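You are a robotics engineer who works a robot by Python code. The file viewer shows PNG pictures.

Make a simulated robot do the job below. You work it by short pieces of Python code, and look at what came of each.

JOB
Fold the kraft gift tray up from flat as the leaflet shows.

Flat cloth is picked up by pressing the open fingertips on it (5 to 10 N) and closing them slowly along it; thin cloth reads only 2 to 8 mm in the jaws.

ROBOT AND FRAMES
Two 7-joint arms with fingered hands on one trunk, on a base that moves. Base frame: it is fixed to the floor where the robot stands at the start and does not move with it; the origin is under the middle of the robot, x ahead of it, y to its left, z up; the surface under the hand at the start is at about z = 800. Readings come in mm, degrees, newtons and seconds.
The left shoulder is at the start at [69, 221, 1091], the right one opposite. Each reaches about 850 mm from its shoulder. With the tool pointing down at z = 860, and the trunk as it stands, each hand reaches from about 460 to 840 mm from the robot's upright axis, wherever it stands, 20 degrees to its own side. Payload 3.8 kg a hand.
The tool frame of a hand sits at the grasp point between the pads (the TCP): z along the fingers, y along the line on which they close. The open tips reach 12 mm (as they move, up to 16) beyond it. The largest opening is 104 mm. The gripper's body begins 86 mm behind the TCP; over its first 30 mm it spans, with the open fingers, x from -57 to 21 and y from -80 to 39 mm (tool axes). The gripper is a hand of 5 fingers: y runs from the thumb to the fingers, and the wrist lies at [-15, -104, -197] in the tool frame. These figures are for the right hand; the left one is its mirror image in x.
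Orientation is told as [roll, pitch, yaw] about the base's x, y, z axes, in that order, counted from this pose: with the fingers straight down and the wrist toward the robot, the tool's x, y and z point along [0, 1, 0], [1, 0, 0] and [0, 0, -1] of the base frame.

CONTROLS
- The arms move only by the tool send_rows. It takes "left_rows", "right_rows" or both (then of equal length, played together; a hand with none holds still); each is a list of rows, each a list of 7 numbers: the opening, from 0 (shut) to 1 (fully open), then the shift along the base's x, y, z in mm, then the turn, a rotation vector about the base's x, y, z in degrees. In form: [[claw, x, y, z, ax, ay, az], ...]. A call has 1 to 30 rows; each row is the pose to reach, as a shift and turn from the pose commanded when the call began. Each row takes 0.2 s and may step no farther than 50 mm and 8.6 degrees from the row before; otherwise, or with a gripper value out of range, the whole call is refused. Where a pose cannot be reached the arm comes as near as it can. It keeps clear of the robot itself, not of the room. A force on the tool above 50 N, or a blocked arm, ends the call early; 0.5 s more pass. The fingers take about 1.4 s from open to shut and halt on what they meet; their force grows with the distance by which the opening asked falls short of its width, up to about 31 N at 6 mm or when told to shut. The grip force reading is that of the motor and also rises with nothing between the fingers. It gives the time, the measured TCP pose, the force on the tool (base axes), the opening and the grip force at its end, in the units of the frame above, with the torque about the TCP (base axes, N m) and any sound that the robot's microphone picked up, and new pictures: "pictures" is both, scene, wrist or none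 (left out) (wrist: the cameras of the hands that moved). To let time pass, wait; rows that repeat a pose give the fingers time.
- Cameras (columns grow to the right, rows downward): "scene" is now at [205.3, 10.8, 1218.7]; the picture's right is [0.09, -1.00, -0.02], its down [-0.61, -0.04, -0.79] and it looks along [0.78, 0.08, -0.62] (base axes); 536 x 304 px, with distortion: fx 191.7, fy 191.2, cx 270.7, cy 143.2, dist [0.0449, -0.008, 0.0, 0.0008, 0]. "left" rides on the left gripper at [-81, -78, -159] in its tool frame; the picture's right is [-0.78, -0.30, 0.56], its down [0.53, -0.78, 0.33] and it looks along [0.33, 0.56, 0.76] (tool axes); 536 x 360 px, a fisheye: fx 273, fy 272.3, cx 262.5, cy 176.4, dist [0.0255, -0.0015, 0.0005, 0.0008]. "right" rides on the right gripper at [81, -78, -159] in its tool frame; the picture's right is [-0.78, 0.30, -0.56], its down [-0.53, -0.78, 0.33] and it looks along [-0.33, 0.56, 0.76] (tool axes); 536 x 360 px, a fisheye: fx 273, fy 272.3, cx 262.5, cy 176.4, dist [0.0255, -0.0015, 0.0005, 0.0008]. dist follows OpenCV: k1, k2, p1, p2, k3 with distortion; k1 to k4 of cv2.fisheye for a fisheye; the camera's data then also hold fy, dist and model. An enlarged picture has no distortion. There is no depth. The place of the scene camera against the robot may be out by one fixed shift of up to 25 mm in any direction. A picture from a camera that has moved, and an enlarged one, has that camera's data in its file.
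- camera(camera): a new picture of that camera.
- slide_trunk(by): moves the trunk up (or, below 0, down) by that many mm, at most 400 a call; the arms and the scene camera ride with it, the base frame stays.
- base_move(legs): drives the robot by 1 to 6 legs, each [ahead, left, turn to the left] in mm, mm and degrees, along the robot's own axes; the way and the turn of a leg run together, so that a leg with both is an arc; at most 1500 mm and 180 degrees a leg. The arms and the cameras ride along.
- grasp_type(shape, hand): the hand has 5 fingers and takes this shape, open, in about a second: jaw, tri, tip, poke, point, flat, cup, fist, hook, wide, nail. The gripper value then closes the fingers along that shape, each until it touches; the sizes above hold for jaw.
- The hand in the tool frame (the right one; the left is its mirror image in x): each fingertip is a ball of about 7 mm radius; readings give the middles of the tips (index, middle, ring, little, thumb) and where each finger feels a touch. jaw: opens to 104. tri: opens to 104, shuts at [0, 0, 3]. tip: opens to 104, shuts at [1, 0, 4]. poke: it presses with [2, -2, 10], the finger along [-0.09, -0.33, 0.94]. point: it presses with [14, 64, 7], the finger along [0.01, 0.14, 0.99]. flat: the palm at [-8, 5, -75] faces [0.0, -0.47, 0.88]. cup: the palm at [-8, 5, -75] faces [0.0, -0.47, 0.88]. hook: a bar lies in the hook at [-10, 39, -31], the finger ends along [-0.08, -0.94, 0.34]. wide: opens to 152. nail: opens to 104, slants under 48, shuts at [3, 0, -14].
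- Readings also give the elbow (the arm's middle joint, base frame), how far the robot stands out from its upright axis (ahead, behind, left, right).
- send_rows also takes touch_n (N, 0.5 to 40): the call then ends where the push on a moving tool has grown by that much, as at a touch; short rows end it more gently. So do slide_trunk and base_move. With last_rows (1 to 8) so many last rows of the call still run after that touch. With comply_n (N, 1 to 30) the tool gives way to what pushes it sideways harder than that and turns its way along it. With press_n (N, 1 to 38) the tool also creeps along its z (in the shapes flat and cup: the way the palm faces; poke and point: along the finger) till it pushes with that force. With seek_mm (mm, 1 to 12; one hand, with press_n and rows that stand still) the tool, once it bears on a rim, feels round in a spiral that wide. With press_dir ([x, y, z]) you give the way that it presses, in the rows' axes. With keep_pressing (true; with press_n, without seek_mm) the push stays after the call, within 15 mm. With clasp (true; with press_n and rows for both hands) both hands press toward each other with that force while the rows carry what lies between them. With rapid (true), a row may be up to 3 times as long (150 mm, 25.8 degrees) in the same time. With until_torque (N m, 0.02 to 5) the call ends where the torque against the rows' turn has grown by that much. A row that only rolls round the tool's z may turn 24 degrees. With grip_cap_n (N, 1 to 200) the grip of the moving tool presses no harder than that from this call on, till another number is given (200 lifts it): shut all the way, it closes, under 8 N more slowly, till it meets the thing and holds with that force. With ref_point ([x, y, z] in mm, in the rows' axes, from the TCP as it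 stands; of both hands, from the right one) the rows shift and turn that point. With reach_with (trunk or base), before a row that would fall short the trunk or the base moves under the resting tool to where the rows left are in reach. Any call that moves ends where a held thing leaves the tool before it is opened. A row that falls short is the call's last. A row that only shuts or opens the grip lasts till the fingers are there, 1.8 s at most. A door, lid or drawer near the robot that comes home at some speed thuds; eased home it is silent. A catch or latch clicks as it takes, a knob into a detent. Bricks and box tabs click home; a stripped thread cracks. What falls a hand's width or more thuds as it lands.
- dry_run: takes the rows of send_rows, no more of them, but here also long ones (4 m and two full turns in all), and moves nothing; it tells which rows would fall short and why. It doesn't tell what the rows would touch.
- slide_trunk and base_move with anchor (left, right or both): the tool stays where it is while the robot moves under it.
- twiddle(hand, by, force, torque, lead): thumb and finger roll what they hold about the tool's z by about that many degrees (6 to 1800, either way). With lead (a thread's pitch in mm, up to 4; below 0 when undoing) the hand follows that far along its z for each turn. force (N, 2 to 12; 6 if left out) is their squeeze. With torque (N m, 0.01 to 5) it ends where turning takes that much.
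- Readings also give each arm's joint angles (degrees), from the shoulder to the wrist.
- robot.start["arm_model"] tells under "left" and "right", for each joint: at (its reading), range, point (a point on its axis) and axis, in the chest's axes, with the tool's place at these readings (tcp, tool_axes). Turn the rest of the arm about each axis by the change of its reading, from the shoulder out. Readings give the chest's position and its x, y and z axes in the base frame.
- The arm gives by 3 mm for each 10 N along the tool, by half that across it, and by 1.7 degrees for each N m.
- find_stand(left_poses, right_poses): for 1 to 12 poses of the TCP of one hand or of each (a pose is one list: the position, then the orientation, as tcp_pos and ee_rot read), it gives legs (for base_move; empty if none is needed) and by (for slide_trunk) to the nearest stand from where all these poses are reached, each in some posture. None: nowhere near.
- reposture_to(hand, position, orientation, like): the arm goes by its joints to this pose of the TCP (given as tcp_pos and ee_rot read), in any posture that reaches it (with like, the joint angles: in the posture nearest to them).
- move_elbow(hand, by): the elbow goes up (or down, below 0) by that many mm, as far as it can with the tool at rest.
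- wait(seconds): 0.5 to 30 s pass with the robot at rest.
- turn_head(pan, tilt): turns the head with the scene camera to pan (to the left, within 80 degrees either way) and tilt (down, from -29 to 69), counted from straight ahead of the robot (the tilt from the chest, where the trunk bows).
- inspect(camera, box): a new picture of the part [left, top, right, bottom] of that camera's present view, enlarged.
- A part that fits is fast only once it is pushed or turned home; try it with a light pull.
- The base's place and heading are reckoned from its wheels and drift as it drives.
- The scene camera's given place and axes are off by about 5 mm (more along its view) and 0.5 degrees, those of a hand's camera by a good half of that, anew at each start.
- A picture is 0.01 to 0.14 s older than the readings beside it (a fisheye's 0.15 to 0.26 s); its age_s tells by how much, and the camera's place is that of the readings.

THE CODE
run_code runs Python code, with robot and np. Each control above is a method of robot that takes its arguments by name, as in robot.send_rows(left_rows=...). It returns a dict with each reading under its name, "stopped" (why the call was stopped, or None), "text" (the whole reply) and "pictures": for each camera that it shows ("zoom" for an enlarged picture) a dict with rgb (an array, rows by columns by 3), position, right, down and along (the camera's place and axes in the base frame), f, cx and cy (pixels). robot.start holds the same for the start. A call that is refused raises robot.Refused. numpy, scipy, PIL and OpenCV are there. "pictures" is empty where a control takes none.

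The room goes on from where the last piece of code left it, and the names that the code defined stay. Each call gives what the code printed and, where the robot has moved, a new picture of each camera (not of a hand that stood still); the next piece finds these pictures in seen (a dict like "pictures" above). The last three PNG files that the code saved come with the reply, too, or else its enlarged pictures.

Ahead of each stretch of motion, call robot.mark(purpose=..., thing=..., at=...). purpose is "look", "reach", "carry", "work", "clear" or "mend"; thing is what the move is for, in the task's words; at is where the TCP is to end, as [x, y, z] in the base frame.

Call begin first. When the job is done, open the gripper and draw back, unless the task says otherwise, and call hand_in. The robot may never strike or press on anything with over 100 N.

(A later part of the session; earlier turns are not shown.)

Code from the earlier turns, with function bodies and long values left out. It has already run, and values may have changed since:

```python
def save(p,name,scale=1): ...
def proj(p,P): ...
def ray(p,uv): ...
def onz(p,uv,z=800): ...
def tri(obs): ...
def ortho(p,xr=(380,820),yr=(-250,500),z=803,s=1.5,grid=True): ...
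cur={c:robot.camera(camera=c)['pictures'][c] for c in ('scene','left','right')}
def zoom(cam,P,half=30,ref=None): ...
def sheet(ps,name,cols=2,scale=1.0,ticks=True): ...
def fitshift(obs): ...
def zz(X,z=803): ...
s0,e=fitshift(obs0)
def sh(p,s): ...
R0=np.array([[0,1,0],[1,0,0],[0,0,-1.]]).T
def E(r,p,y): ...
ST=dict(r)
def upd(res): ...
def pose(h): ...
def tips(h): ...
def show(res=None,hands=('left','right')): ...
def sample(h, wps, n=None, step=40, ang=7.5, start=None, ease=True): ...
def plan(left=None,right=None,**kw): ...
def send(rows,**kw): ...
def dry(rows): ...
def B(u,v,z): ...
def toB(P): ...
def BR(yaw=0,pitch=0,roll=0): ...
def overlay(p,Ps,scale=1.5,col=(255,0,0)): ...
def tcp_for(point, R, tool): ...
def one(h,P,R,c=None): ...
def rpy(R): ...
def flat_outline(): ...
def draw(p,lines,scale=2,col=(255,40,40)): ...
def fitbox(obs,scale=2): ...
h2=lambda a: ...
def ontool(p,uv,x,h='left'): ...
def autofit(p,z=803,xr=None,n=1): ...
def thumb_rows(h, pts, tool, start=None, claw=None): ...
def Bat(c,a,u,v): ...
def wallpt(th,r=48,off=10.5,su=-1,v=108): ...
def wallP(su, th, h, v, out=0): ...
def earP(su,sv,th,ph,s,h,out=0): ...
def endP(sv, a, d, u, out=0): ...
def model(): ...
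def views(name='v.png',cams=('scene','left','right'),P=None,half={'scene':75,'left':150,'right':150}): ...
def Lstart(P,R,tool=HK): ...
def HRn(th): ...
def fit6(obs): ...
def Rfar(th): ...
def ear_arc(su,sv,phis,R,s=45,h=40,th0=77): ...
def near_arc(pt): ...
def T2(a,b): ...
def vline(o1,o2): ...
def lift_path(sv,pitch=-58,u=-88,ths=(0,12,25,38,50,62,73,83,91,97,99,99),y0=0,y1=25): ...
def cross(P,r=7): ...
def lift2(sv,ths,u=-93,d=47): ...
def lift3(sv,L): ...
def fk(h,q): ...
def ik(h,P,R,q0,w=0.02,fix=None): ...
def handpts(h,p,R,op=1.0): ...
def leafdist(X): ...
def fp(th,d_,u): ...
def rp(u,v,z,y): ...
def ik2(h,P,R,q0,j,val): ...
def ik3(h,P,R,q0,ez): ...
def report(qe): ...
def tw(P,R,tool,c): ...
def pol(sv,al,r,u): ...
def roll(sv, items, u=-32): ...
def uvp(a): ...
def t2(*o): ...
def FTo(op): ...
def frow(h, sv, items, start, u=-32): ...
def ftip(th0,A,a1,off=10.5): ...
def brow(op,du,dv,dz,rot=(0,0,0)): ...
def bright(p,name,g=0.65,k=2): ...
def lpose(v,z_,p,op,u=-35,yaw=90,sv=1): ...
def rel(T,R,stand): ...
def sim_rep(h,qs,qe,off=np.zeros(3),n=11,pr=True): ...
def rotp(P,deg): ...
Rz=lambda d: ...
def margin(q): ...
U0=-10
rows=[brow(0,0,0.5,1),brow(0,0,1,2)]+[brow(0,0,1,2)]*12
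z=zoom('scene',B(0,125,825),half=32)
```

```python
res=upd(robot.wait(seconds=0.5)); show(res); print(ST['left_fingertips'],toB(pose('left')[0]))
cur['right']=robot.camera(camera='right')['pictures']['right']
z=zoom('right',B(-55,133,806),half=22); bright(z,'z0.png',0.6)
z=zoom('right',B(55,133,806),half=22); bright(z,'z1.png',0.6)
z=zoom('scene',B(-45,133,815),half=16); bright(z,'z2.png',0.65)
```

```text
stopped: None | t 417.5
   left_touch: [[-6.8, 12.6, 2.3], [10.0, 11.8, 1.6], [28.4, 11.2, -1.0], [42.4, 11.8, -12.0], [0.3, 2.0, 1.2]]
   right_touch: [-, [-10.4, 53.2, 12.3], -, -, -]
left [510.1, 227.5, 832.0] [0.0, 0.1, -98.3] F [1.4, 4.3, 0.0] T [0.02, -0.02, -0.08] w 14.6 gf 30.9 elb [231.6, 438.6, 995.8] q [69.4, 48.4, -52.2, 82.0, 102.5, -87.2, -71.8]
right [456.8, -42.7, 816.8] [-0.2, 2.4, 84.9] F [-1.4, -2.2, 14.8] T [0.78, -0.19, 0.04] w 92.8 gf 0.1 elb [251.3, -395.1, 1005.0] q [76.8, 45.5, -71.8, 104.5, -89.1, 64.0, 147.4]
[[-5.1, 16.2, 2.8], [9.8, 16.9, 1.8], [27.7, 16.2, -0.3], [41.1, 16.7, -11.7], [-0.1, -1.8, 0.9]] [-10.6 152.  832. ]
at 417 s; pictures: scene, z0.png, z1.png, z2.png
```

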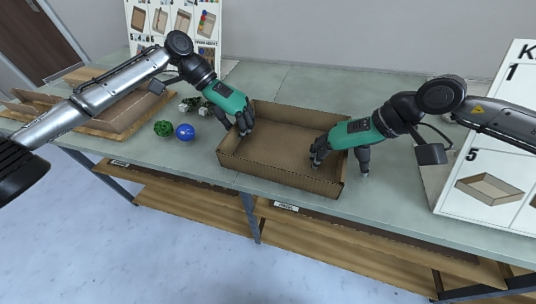

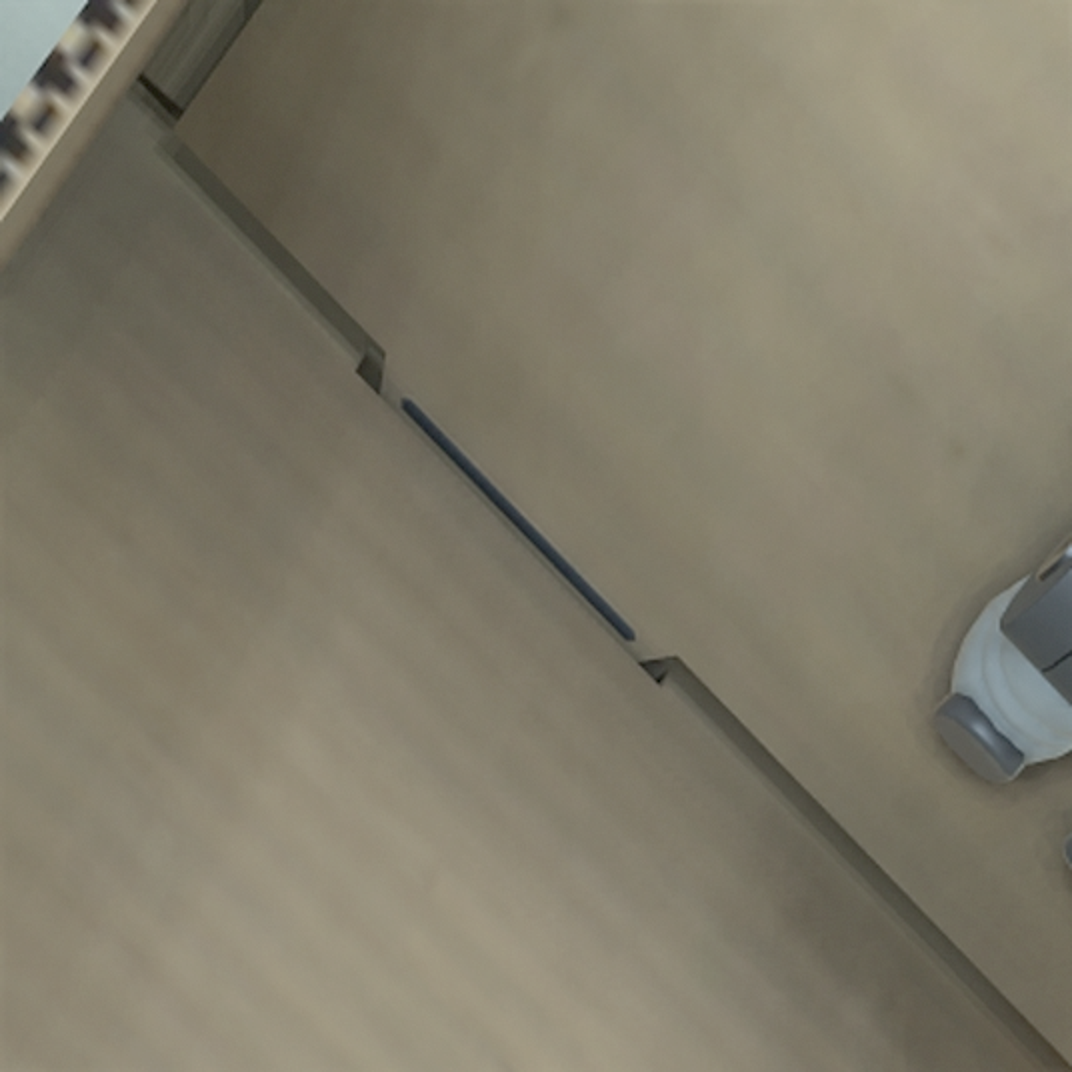

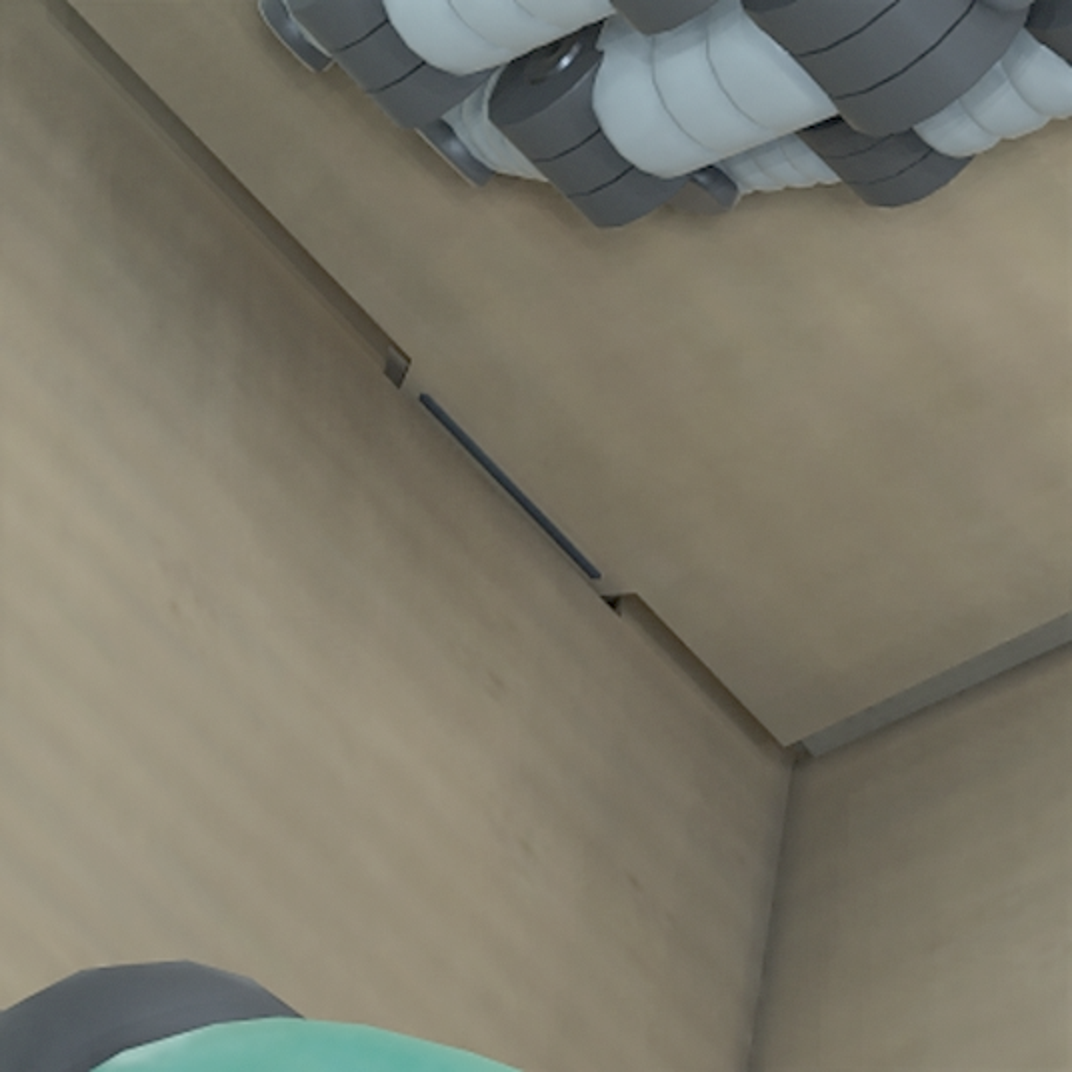

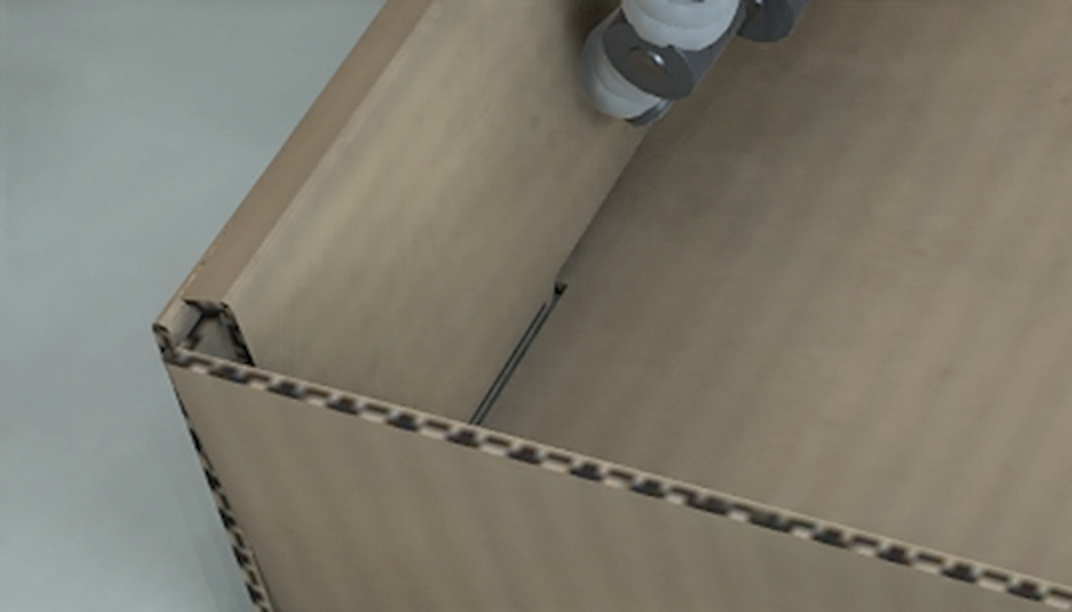

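```python
rows=[brow(0.26,0,4,-0.5),brow(0.26,0,6,-3),brow(0.26,0,7,-6),brow(0.26,0,7.5,-9),brow(0.26,0,7.5,-12),brow(0.26,0,7.5,-12)]
robot.mark(purpose='work',thing='kraft gift tray, left inner wall tabs',at=B(U0,159,820).round(0).tolist())
res=send({'left_rows':rows},touch_n=25)
print(ST['left_fingertips'],toB(pose('left')[0]))
cur['right']=robot.camera(camera='right')['pictures']['right']
z=zoom('right',B(-55,135,806),half=22); bright(z,'z0.png',0.6)
z=zoom('right',B(55,135,806),half=22); bright(z,'z1.png',0.6)
z=zoom('scene',B(-45,135,815),half=16); bright(z,'z2.png',0.65)
```

```text
stopped: None | t 419.2
   left_touch: [[-6.0, 16.7, 4.3], [11.0, 14.0, 4.1], -, -, -]
   right_touch: [-, [-10.1, 53.6, 12.8], -, -, -]
   left joints allow a turn about the tool's z of: [110.0, -220.0]
   heard: click, click
left [511.4, 230.4, 821.5] [0.0, 0.0, -98.3] F [-0.8, -1.4, 0.6] T [-0.04, 0.02, 0.03] w 28.3 gf 0.1 elb [234.0, 437.8, 987.8] q [68.5, 48.0, -52.3, 80.5, 102.2, -86.7, -73.6]
right [455.9, -42.9, 817.0] [-0.2, 2.5, 84.7] F [-1.6, -4.2, 15.8] T [0.78, -0.23, 0.03] w 93.3 gf 0.0 elb [251.3, -395.1, 1005.0] q [76.8, 45.5, -71.9, 104.5, -89.2, 64.0, 147.4]
[[-6.4, 21.7, 4.1], [9.9, 22.8, 4.6], [26.4, 21.0, 0.0], [42.2, 22.6, -11.8], [0.3, -20.7, 3.2]] [ -9.7 155.1 821.5]
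at 419 s; pictures: scene, left, z0.png, z1.png, z2.png
```

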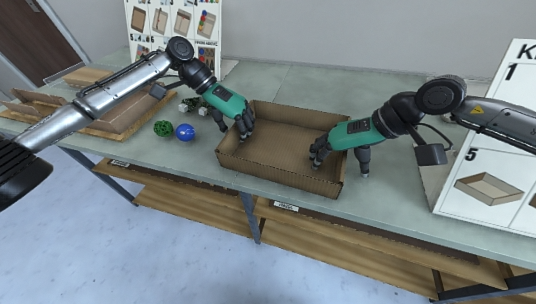

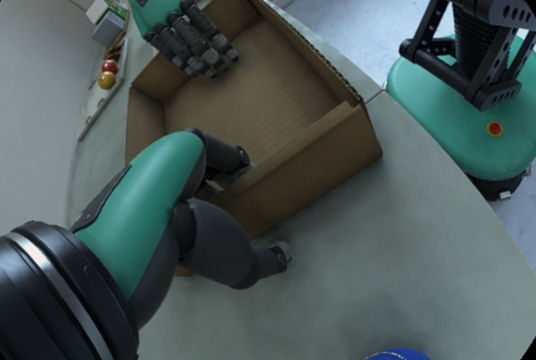

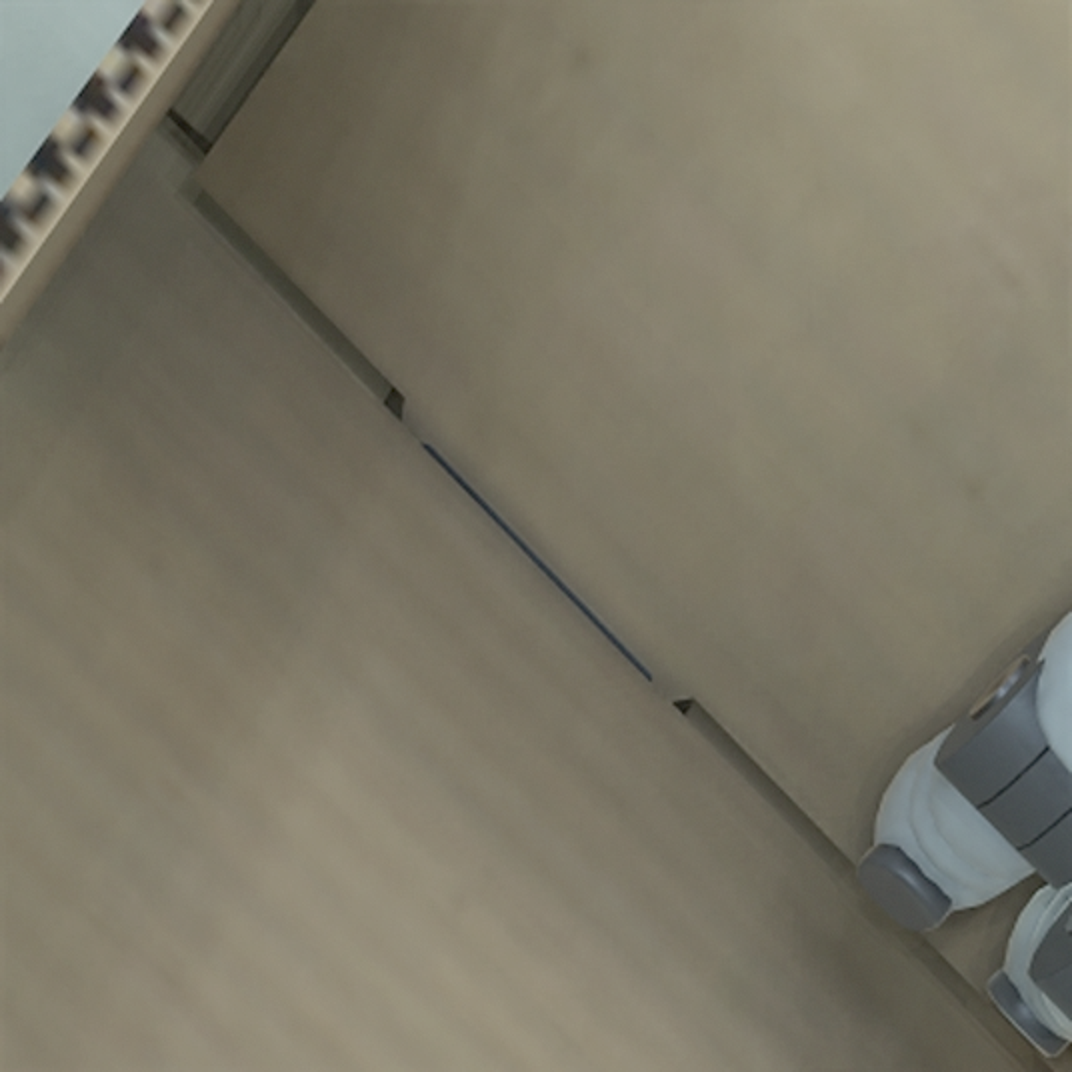

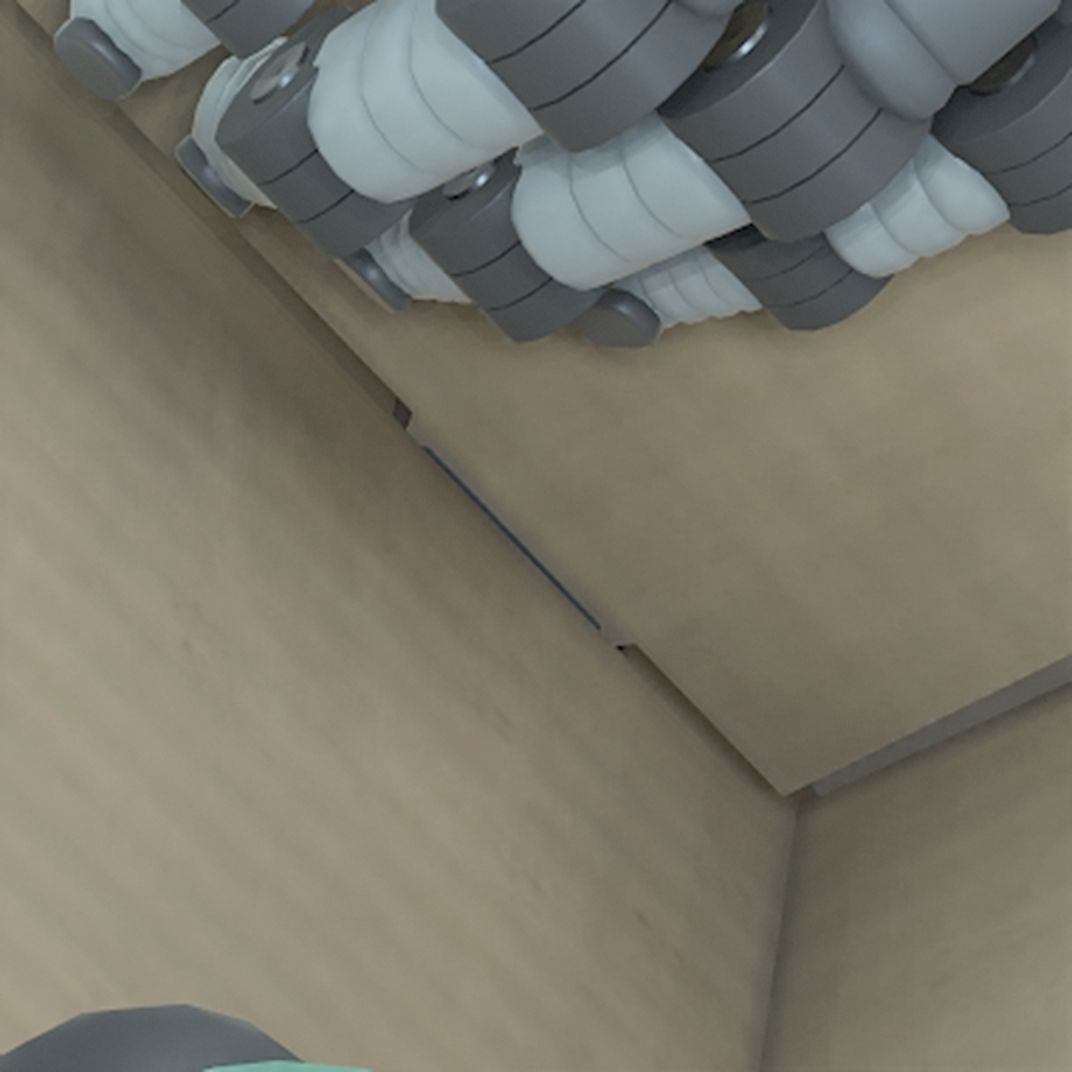

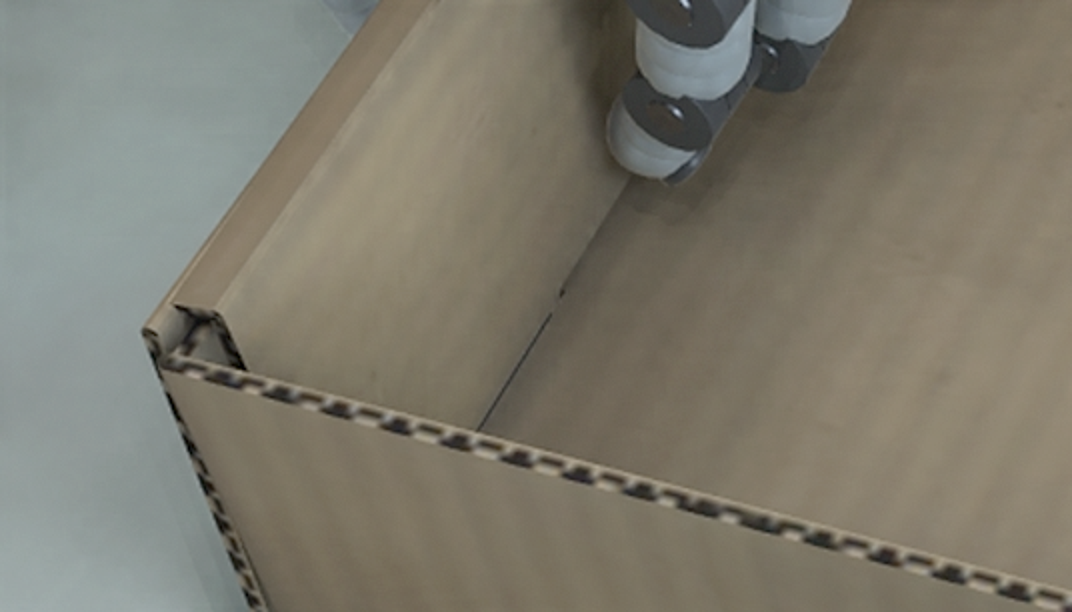

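```python
rows=[brow(0.28,0,-5,5),brow(0.28,0,-6,30),brow(0.28,0,-4,56),brow(0.28,0,3,68),brow(0.28,0,9,66)]
robot.mark(purpose='reach',thing='kraft gift tray, top of the left end wall',at=B(U0,164,887).round(0).tolist())
res=send({'left_rows':rows})
p,Q=pose('left'); print('fingertips box',[toB(p+Q.as_matrix()@R0@np.array(t)).round(1) for t in ST['left_fingertips']])
for c_ in ('left','right'): cur[c_]=robot.camera(camera=c_)['pictures'][c_]
zs=sh(zoom('scene',B(0,142,865),half=28),s0); bright(zs,'z0.png',0.75)
zl=zoom('left',B(0,143,870),half=70); bright(zl,'z1.png',0.7)
zr=zoom('right',B(0,135,835),half=55); bright(zr,'z2.png',0.65)
```

```text
stopped: None | t 421.4
   right_touch: [-, [-9.9, 54.1, 12.2], -, -, -]
   left joints allow a turn about the tool's z of: [100.0, -230.0]
left [513.4, 240.4, 885.7] [0.0, 0.0, -98.4] F [-0.6, 0.5, -0.2] T [0.01, -0.03, -0.02] w 29.8 gf 0.1 elb [240.7, 443.2, 1010.5] q [73.8, 48.5, -49.2, 80.7, 104.1, -93.5, -69.9]
right [455.6, -42.9, 816.7] [-0.2, 2.4, 84.7] F [-1.0, -4.5, 15.5] T [0.76, -0.22, -0.02] w 93.1 gf 0.1 elb [251.3, -395.1, 1005.0] q [76.8, 45.6, -71.9, 104.6, -89.2, 63.9, 147.5]
fingertips box [array([-15.7, 143.6, 881.6]), array([  1.9, 144.1, 882.7]), array([ 17.8, 143.5, 886. ]), array([ 33.4, 140.9, 897.8]), array([ -8.9, 188. , 882.7])]
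at 421 s; pictures: scene, left, z0.png, z1.png, z2.png
```

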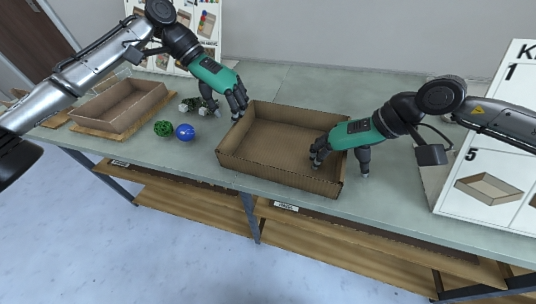

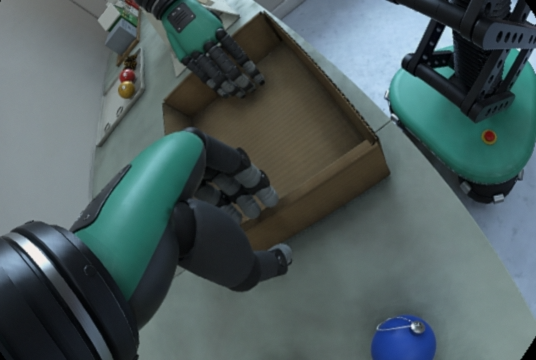

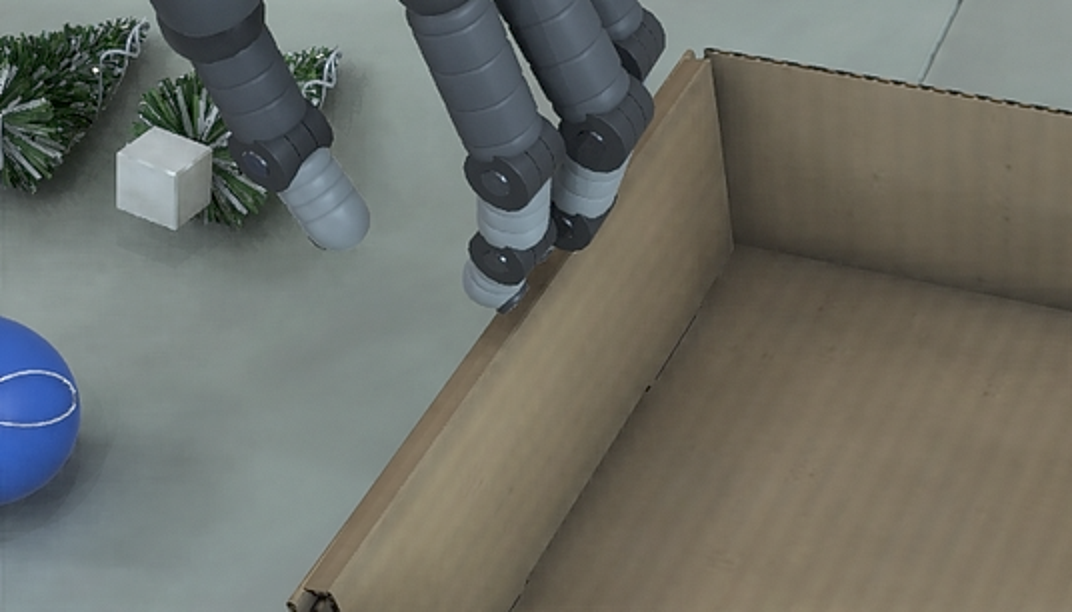

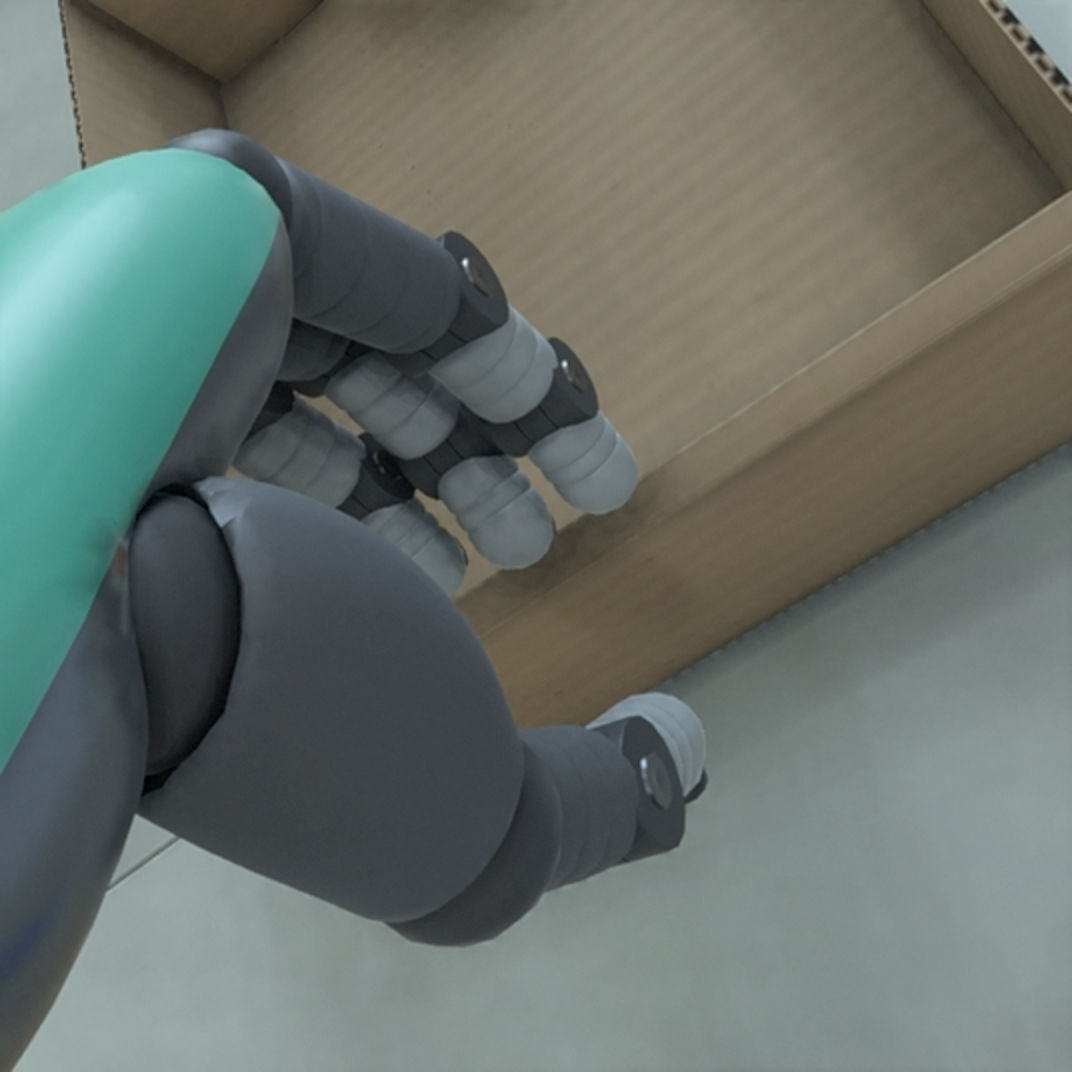

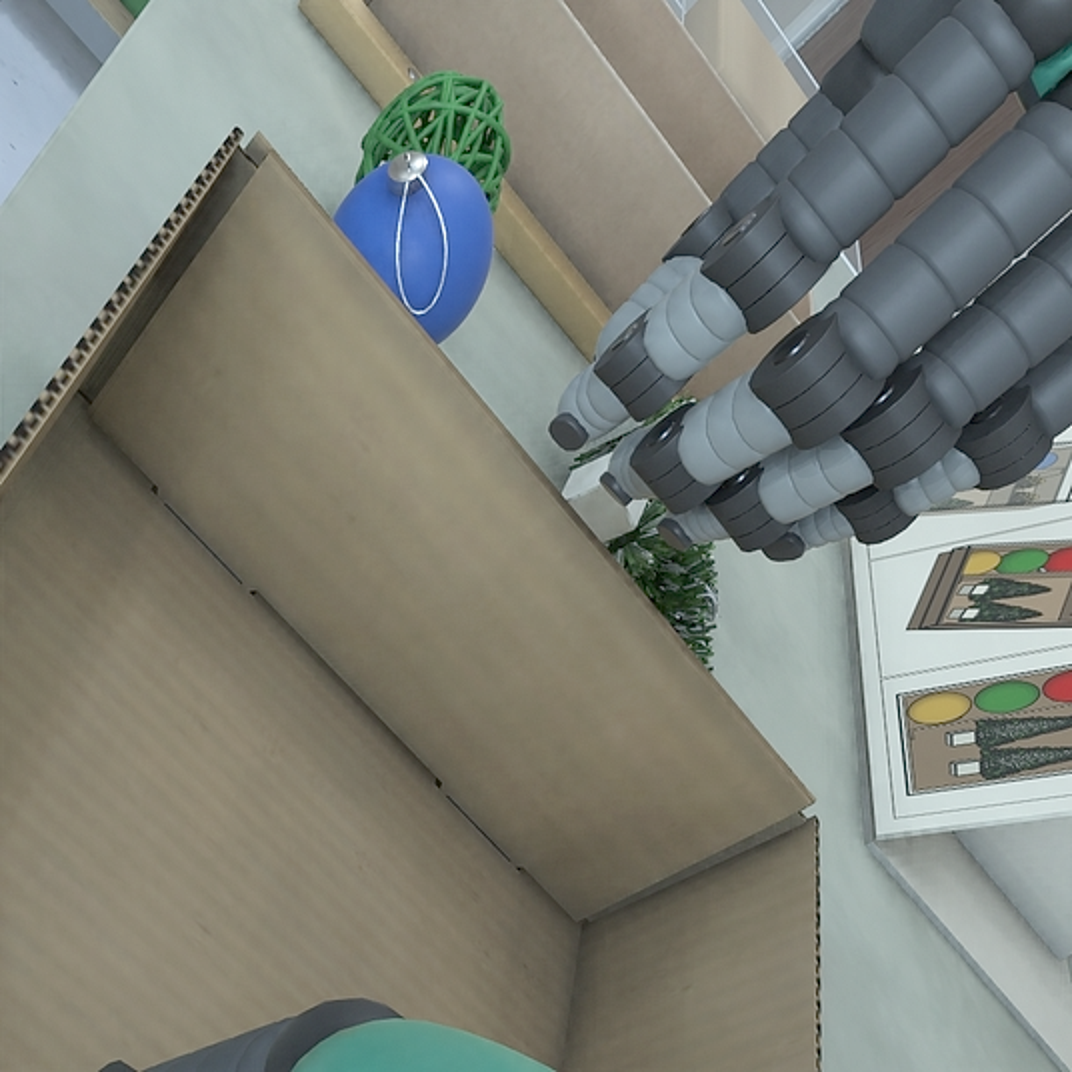

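```python
def tz(*o):
    X,e=tri([(p,(np.array(a)+.5)/2-.5) for p,a in o]); return toB(X).round(1),np.round(e,1)
print('index',tz((zs,(492,282)),(zr,(580,410))),tz((zl,(600,475)),(zr,(580,410))),tz((zl,(600,475)),(zs,(492,282))))
print('far inner top',tz((zs,(706,62)),(zr,(812,802))))
print('near inner top',tz((zs,(330,590)),(zr,(268,162))))
for zz in (865,867,869):
    print(zz,'left cam inner edge',toB(onz(zl,np.array((750,405))/2,zz)).round(1),'outer edge',toB(onz(zl,np.array((750,452))/2,zz)).round(1),'| scene inner',toB(onz(zs,np.array((480,375))/2,zz)).round(1),'outer',toB(onz(zs,np.array((455,368))/2,zz)).round(1))
```

```text
index (array([-16.3, 142.8, 882.5]), array([0.5, 0.5])) (array([-16.4, 147.2, 880.5]), array([1., 1.])) (array([-14.8, 145.4, 879.1]), array([2., 2.]))
far inner top (array([ 94.9, 139.3, 869.7]), array([1.3, 1.3]))
near inner top (array([-98.6, 140.7, 867.6]), array([0.3, 0.3]))
865 left cam inner edge [-40.3 142.7 865. ] outer edge [-36.9 150.1 865. ] | scene inner [-28.4 143.  865. ] outer [-28.1 149.6 865. ]
867 left cam inner edge [-40.8 143.9 867. ] outer edge [-37.5 151.2 867. ] | scene inner [-30.2 141.6 867. ] outer [-29.9 148.2 867. ]
869 left cam inner edge [-41.4 145.1 869. ] outer edge [-38.1 152.2 869. ] | scene inner [-32.  140.2 869. ] outer [-31.6 146.8 869. ]
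at 421 s; pictures: none, as the robot has not moved
```

```python
rows=[brow(0.28,0,0.7,-3)]+[brow(0.28,0,1,-3-2*i) for i in range(1,7)]
robot.mark(purpose='work',thing='kraft gift tray, top of the left end wall',at=B(U0,166,876).round(0).tolist())
res=send({'left_rows':rows},touch_n=16)
p,Q=pose('left'); print('fingertips box',[toB(p+Q.as_matrix()@R0@np.array(t)).round(1) for t in ST['left_fingertips']])
for c_ in ('left','right'): cur[c_]=robot.camera(camera=c_)['pictures'][c_]
zs=sh(zoom('scene',B(0,142,850),half=28),s0); bright(zs,'z0.png',0.75)
zr=zoom('right',B(0,135,835),half=55); bright(zr,'z2.png',0.65)
```

```text
stopped: None | t 423.2
   left_touch: [[-9.3, 21.4, 12.1], -, -, -, -]
   right_touch: [-, [-9.7, 55.0, 11.5], -, -, -]
   left joints allow a turn about the tool's z of: [110.0, -230.0]
left [512.7, 240.7, 878.0] [0.2, -0.5, -98.4] F [0.7, -1.3, 9.9] T [-0.17, 0.1, 0.03] w 30.3 gf 0.1 elb [238.1, 440.5, 1002.6] q [72.6, 48.9, -49.0, 81.1, 104.1, -92.5, -70.4]
right [454.7, -43.7, 817.0] [-0.3, 2.4, 84.6] F [-0.8, -4.4, 15.2] T [0.78, -0.19, -0.04] w 93.3 gf 0.0 elb [253.0, -396.4, 1003.9] q [76.7, 45.6, -71.9, 104.6, -89.3, 63.8, 147.5]
fingertips box [array([-16.1, 144.5, 874.4]), array([  1.1, 144.3, 875.2]), array([ 17.1, 143.7, 878.6]), array([ 32.7, 141.2, 890.5]), array([ -9.6, 188.1, 874.8])]
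at 423 s; pictures: scene, left, z0.png, z2.png
```

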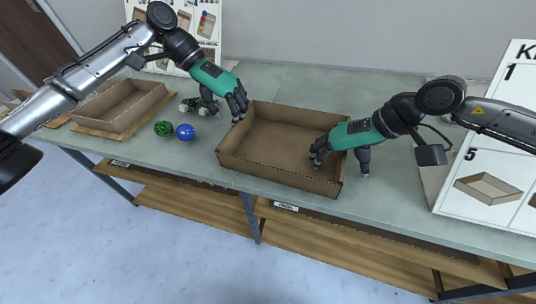

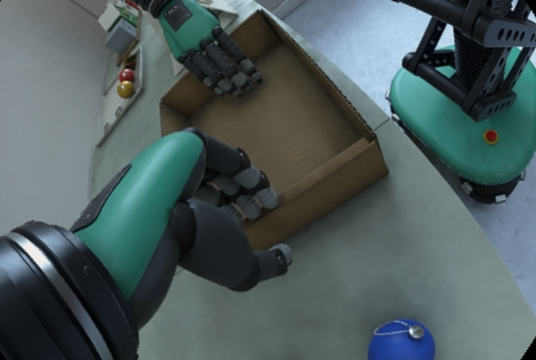

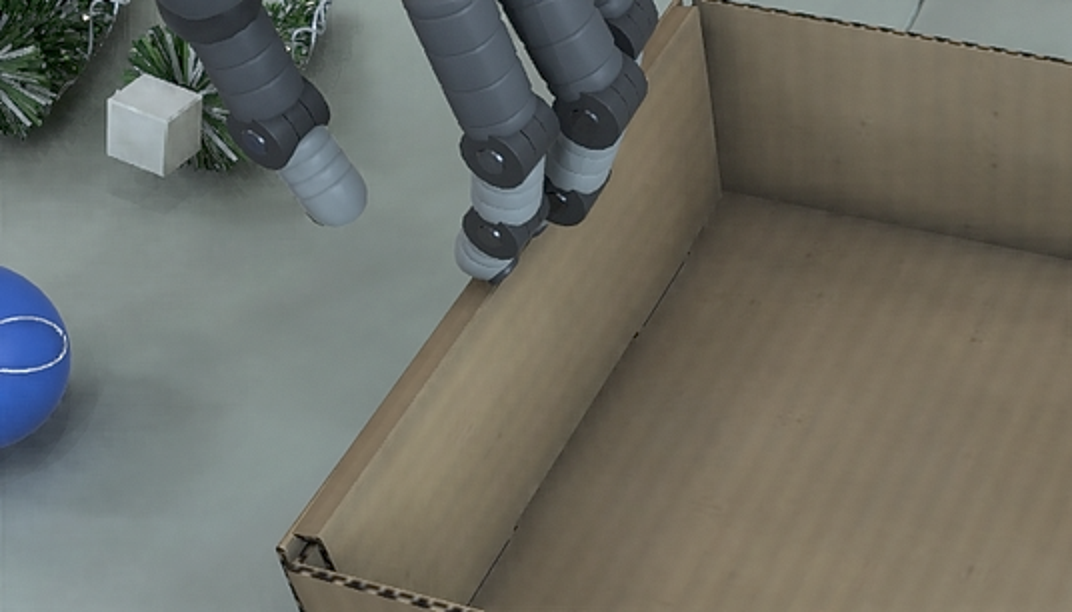

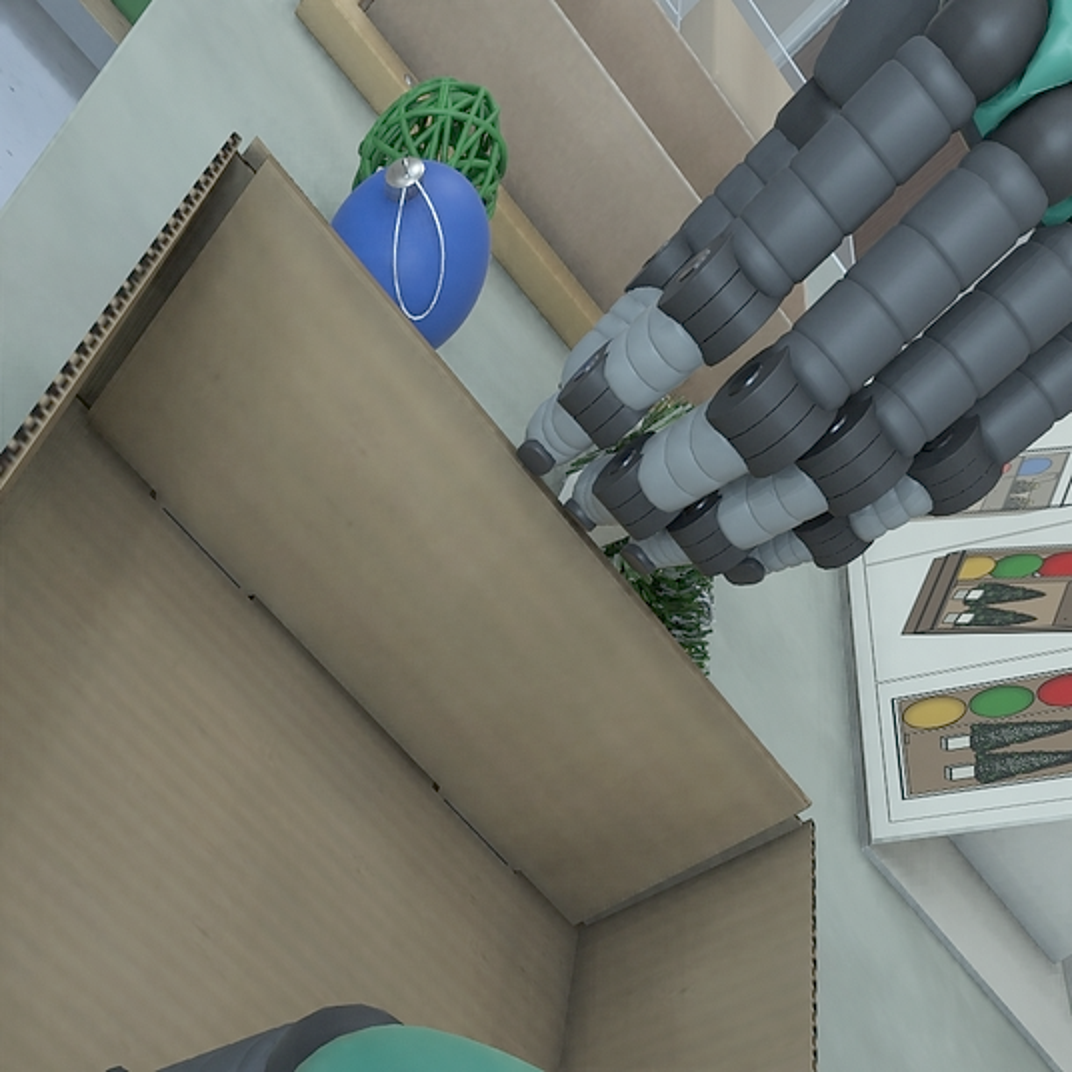

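```python
z=zoom('left',B(-60,-127,806),half=15); bright(z,'z0.png',0.55)
z=zoom('left',B(60,-127,806),half=15); bright(z,'z1.png',0.55)
z=zoom('right',B(-55,138,806),half=20); bright(z,'z2.png',0.6)
```

```text
at 423 s; pictures: z0.png, z1.png, z2.png
```

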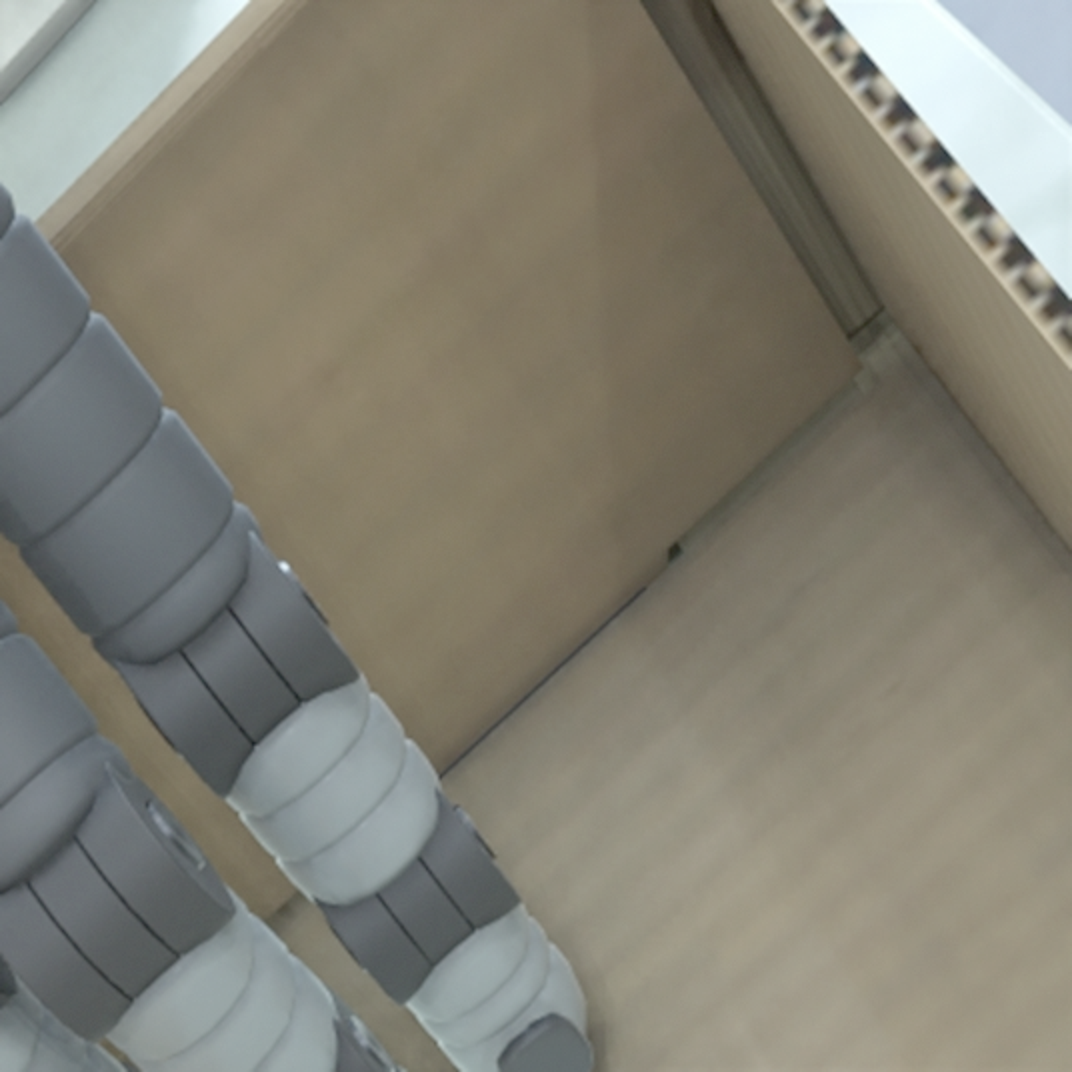

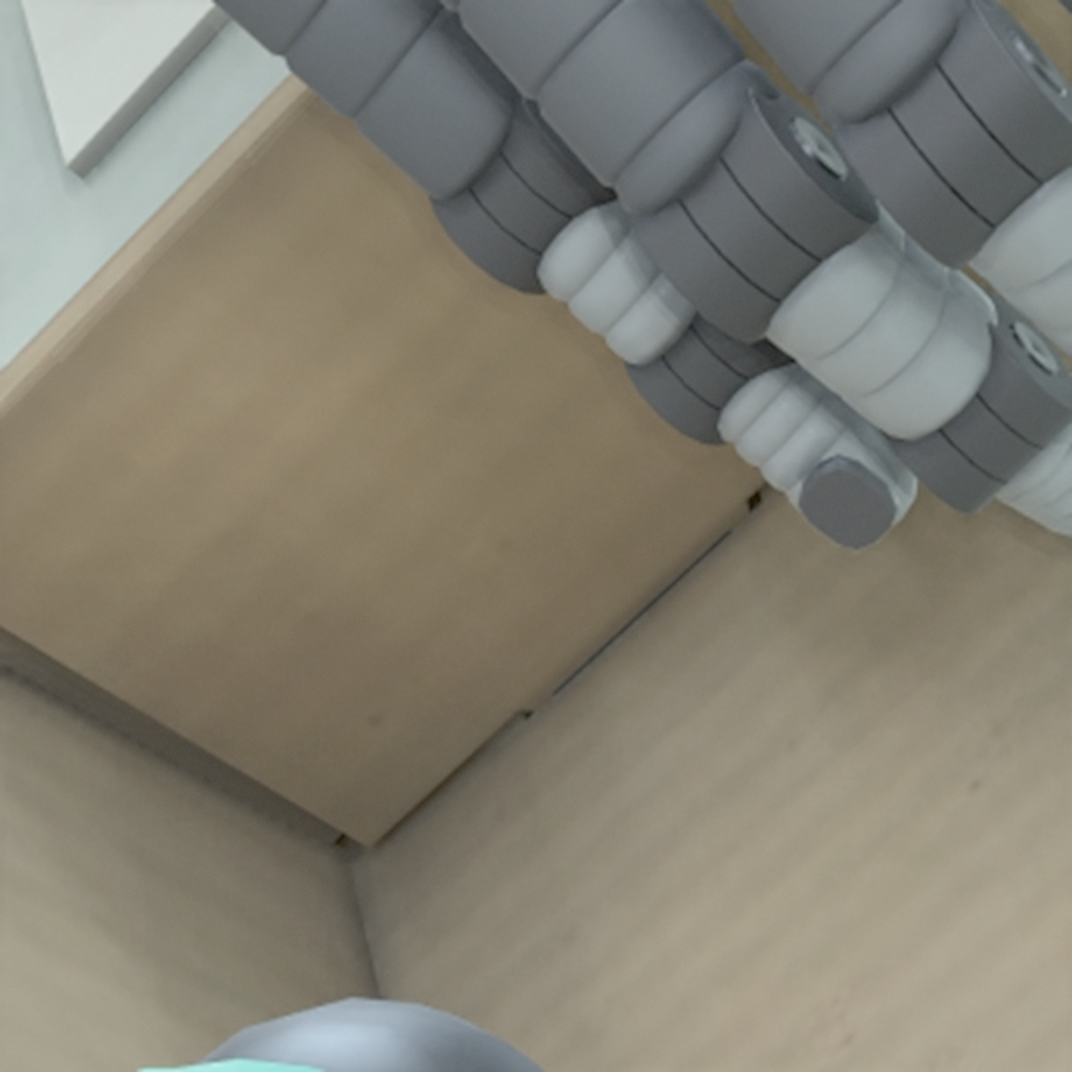

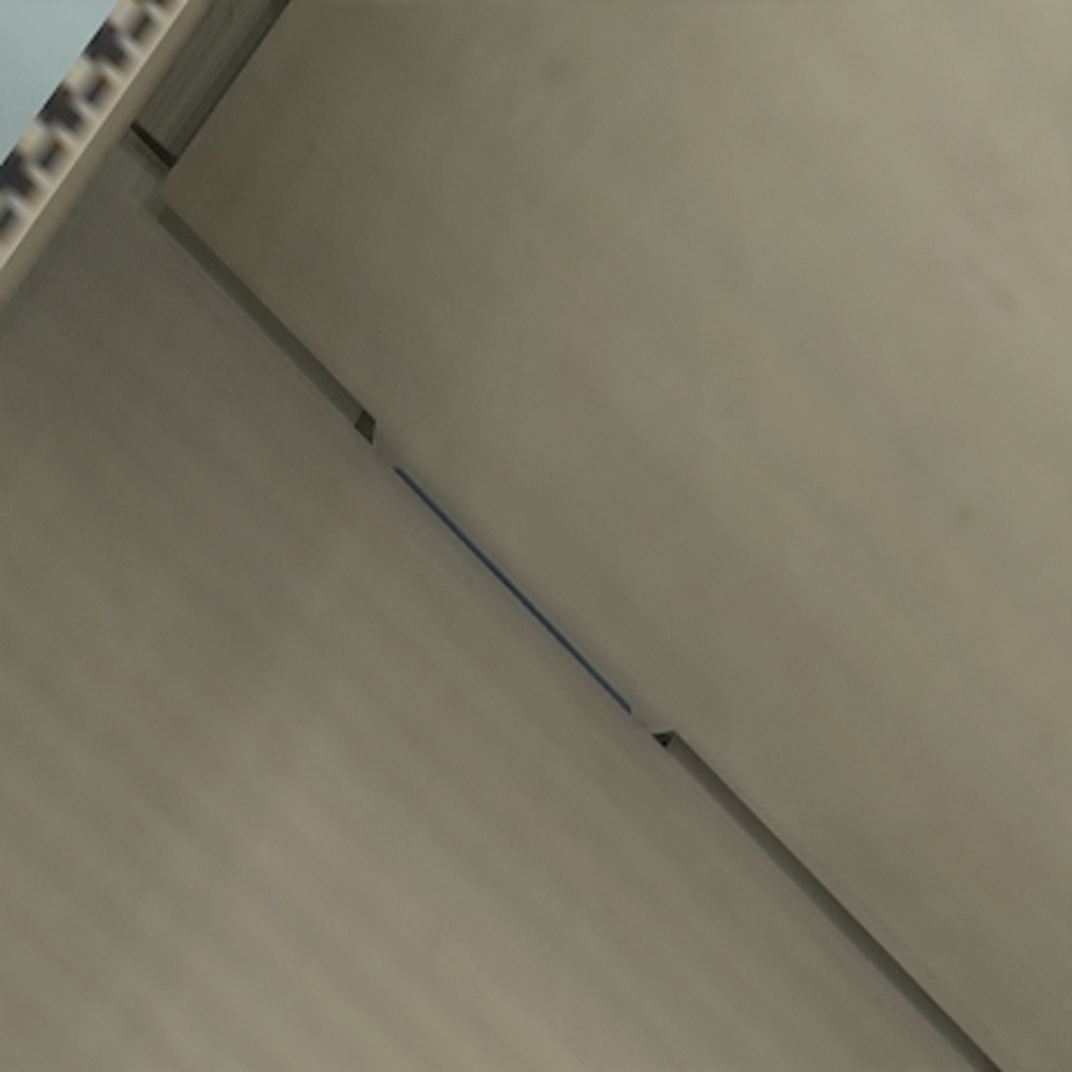

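```python
robot.mark(purpose='work',thing='kraft gift tray, top of the left end wall',at=B(U0,165,876).round(0).tolist())
res=send({'left_rows':[brow(0.28,0,-0.5,0),brow(0.28,0,-1,0)]+[brow(0.28,0,-1,0)]*3},press_n=22)
p,Q=pose('left'); print('fingertips box',[toB(p+Q.as_matrix()@R0@np.array(t)).round(1) for t in ST['left_fingertips']])
for c_ in ('left','right'): cur[c_]=robot.camera(camera=c_)['pictures'][c_]
zs=sh(zoom('scene',B(0,142,850),half=28),s0); bright(zs,'z0.png',0.75)
z=zoom('right',B(-55,138,806),half=20); bright(z,'z2.png',0.6)
```

```text
stopped: None | t 424.6
   left_touch: [[-9.8, 21.0, 12.4], [7.5, 19.9, 11.5], -, -, -]
   right_touch: [-, [-9.0, 55.4, 11.5], -, -, -]
   left joints allow a turn about the tool's z of: [110.0, -230.0]
left [511.5, 239.7, 877.6] [0.3, -1.0, -98.2] F [1.8, -0.3, 22.6] T [-0.44, 0.25, 0.04] w 29.2 gf 0.1 elb [239.9, 442.6, 1006.3] q [72.1, 48.8, -48.7, 80.9, 104.4, -92.2, -70.8]
right [454.4, -43.6, 817.0] [-0.4, 2.3, 84.4] F [0.6, -3.6, 15.5] T [0.73, -0.19, -0.09] w 93.1 gf 0.2 elb [256.1, -396.5, 1003.6] q [76.7, 45.6, -71.9, 104.5, -89.4, 63.8, 147.6]
fingertips box [array([-16.8, 143.4, 873.9]), array([  1. , 142.2, 874.7]), array([ 16.1, 142.6, 878.4]), array([ 31.7, 140.3, 890.3]), array([-10.7, 187. , 874.2])]
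at 425 s; pictures: scene, z0.png, z2.png
```

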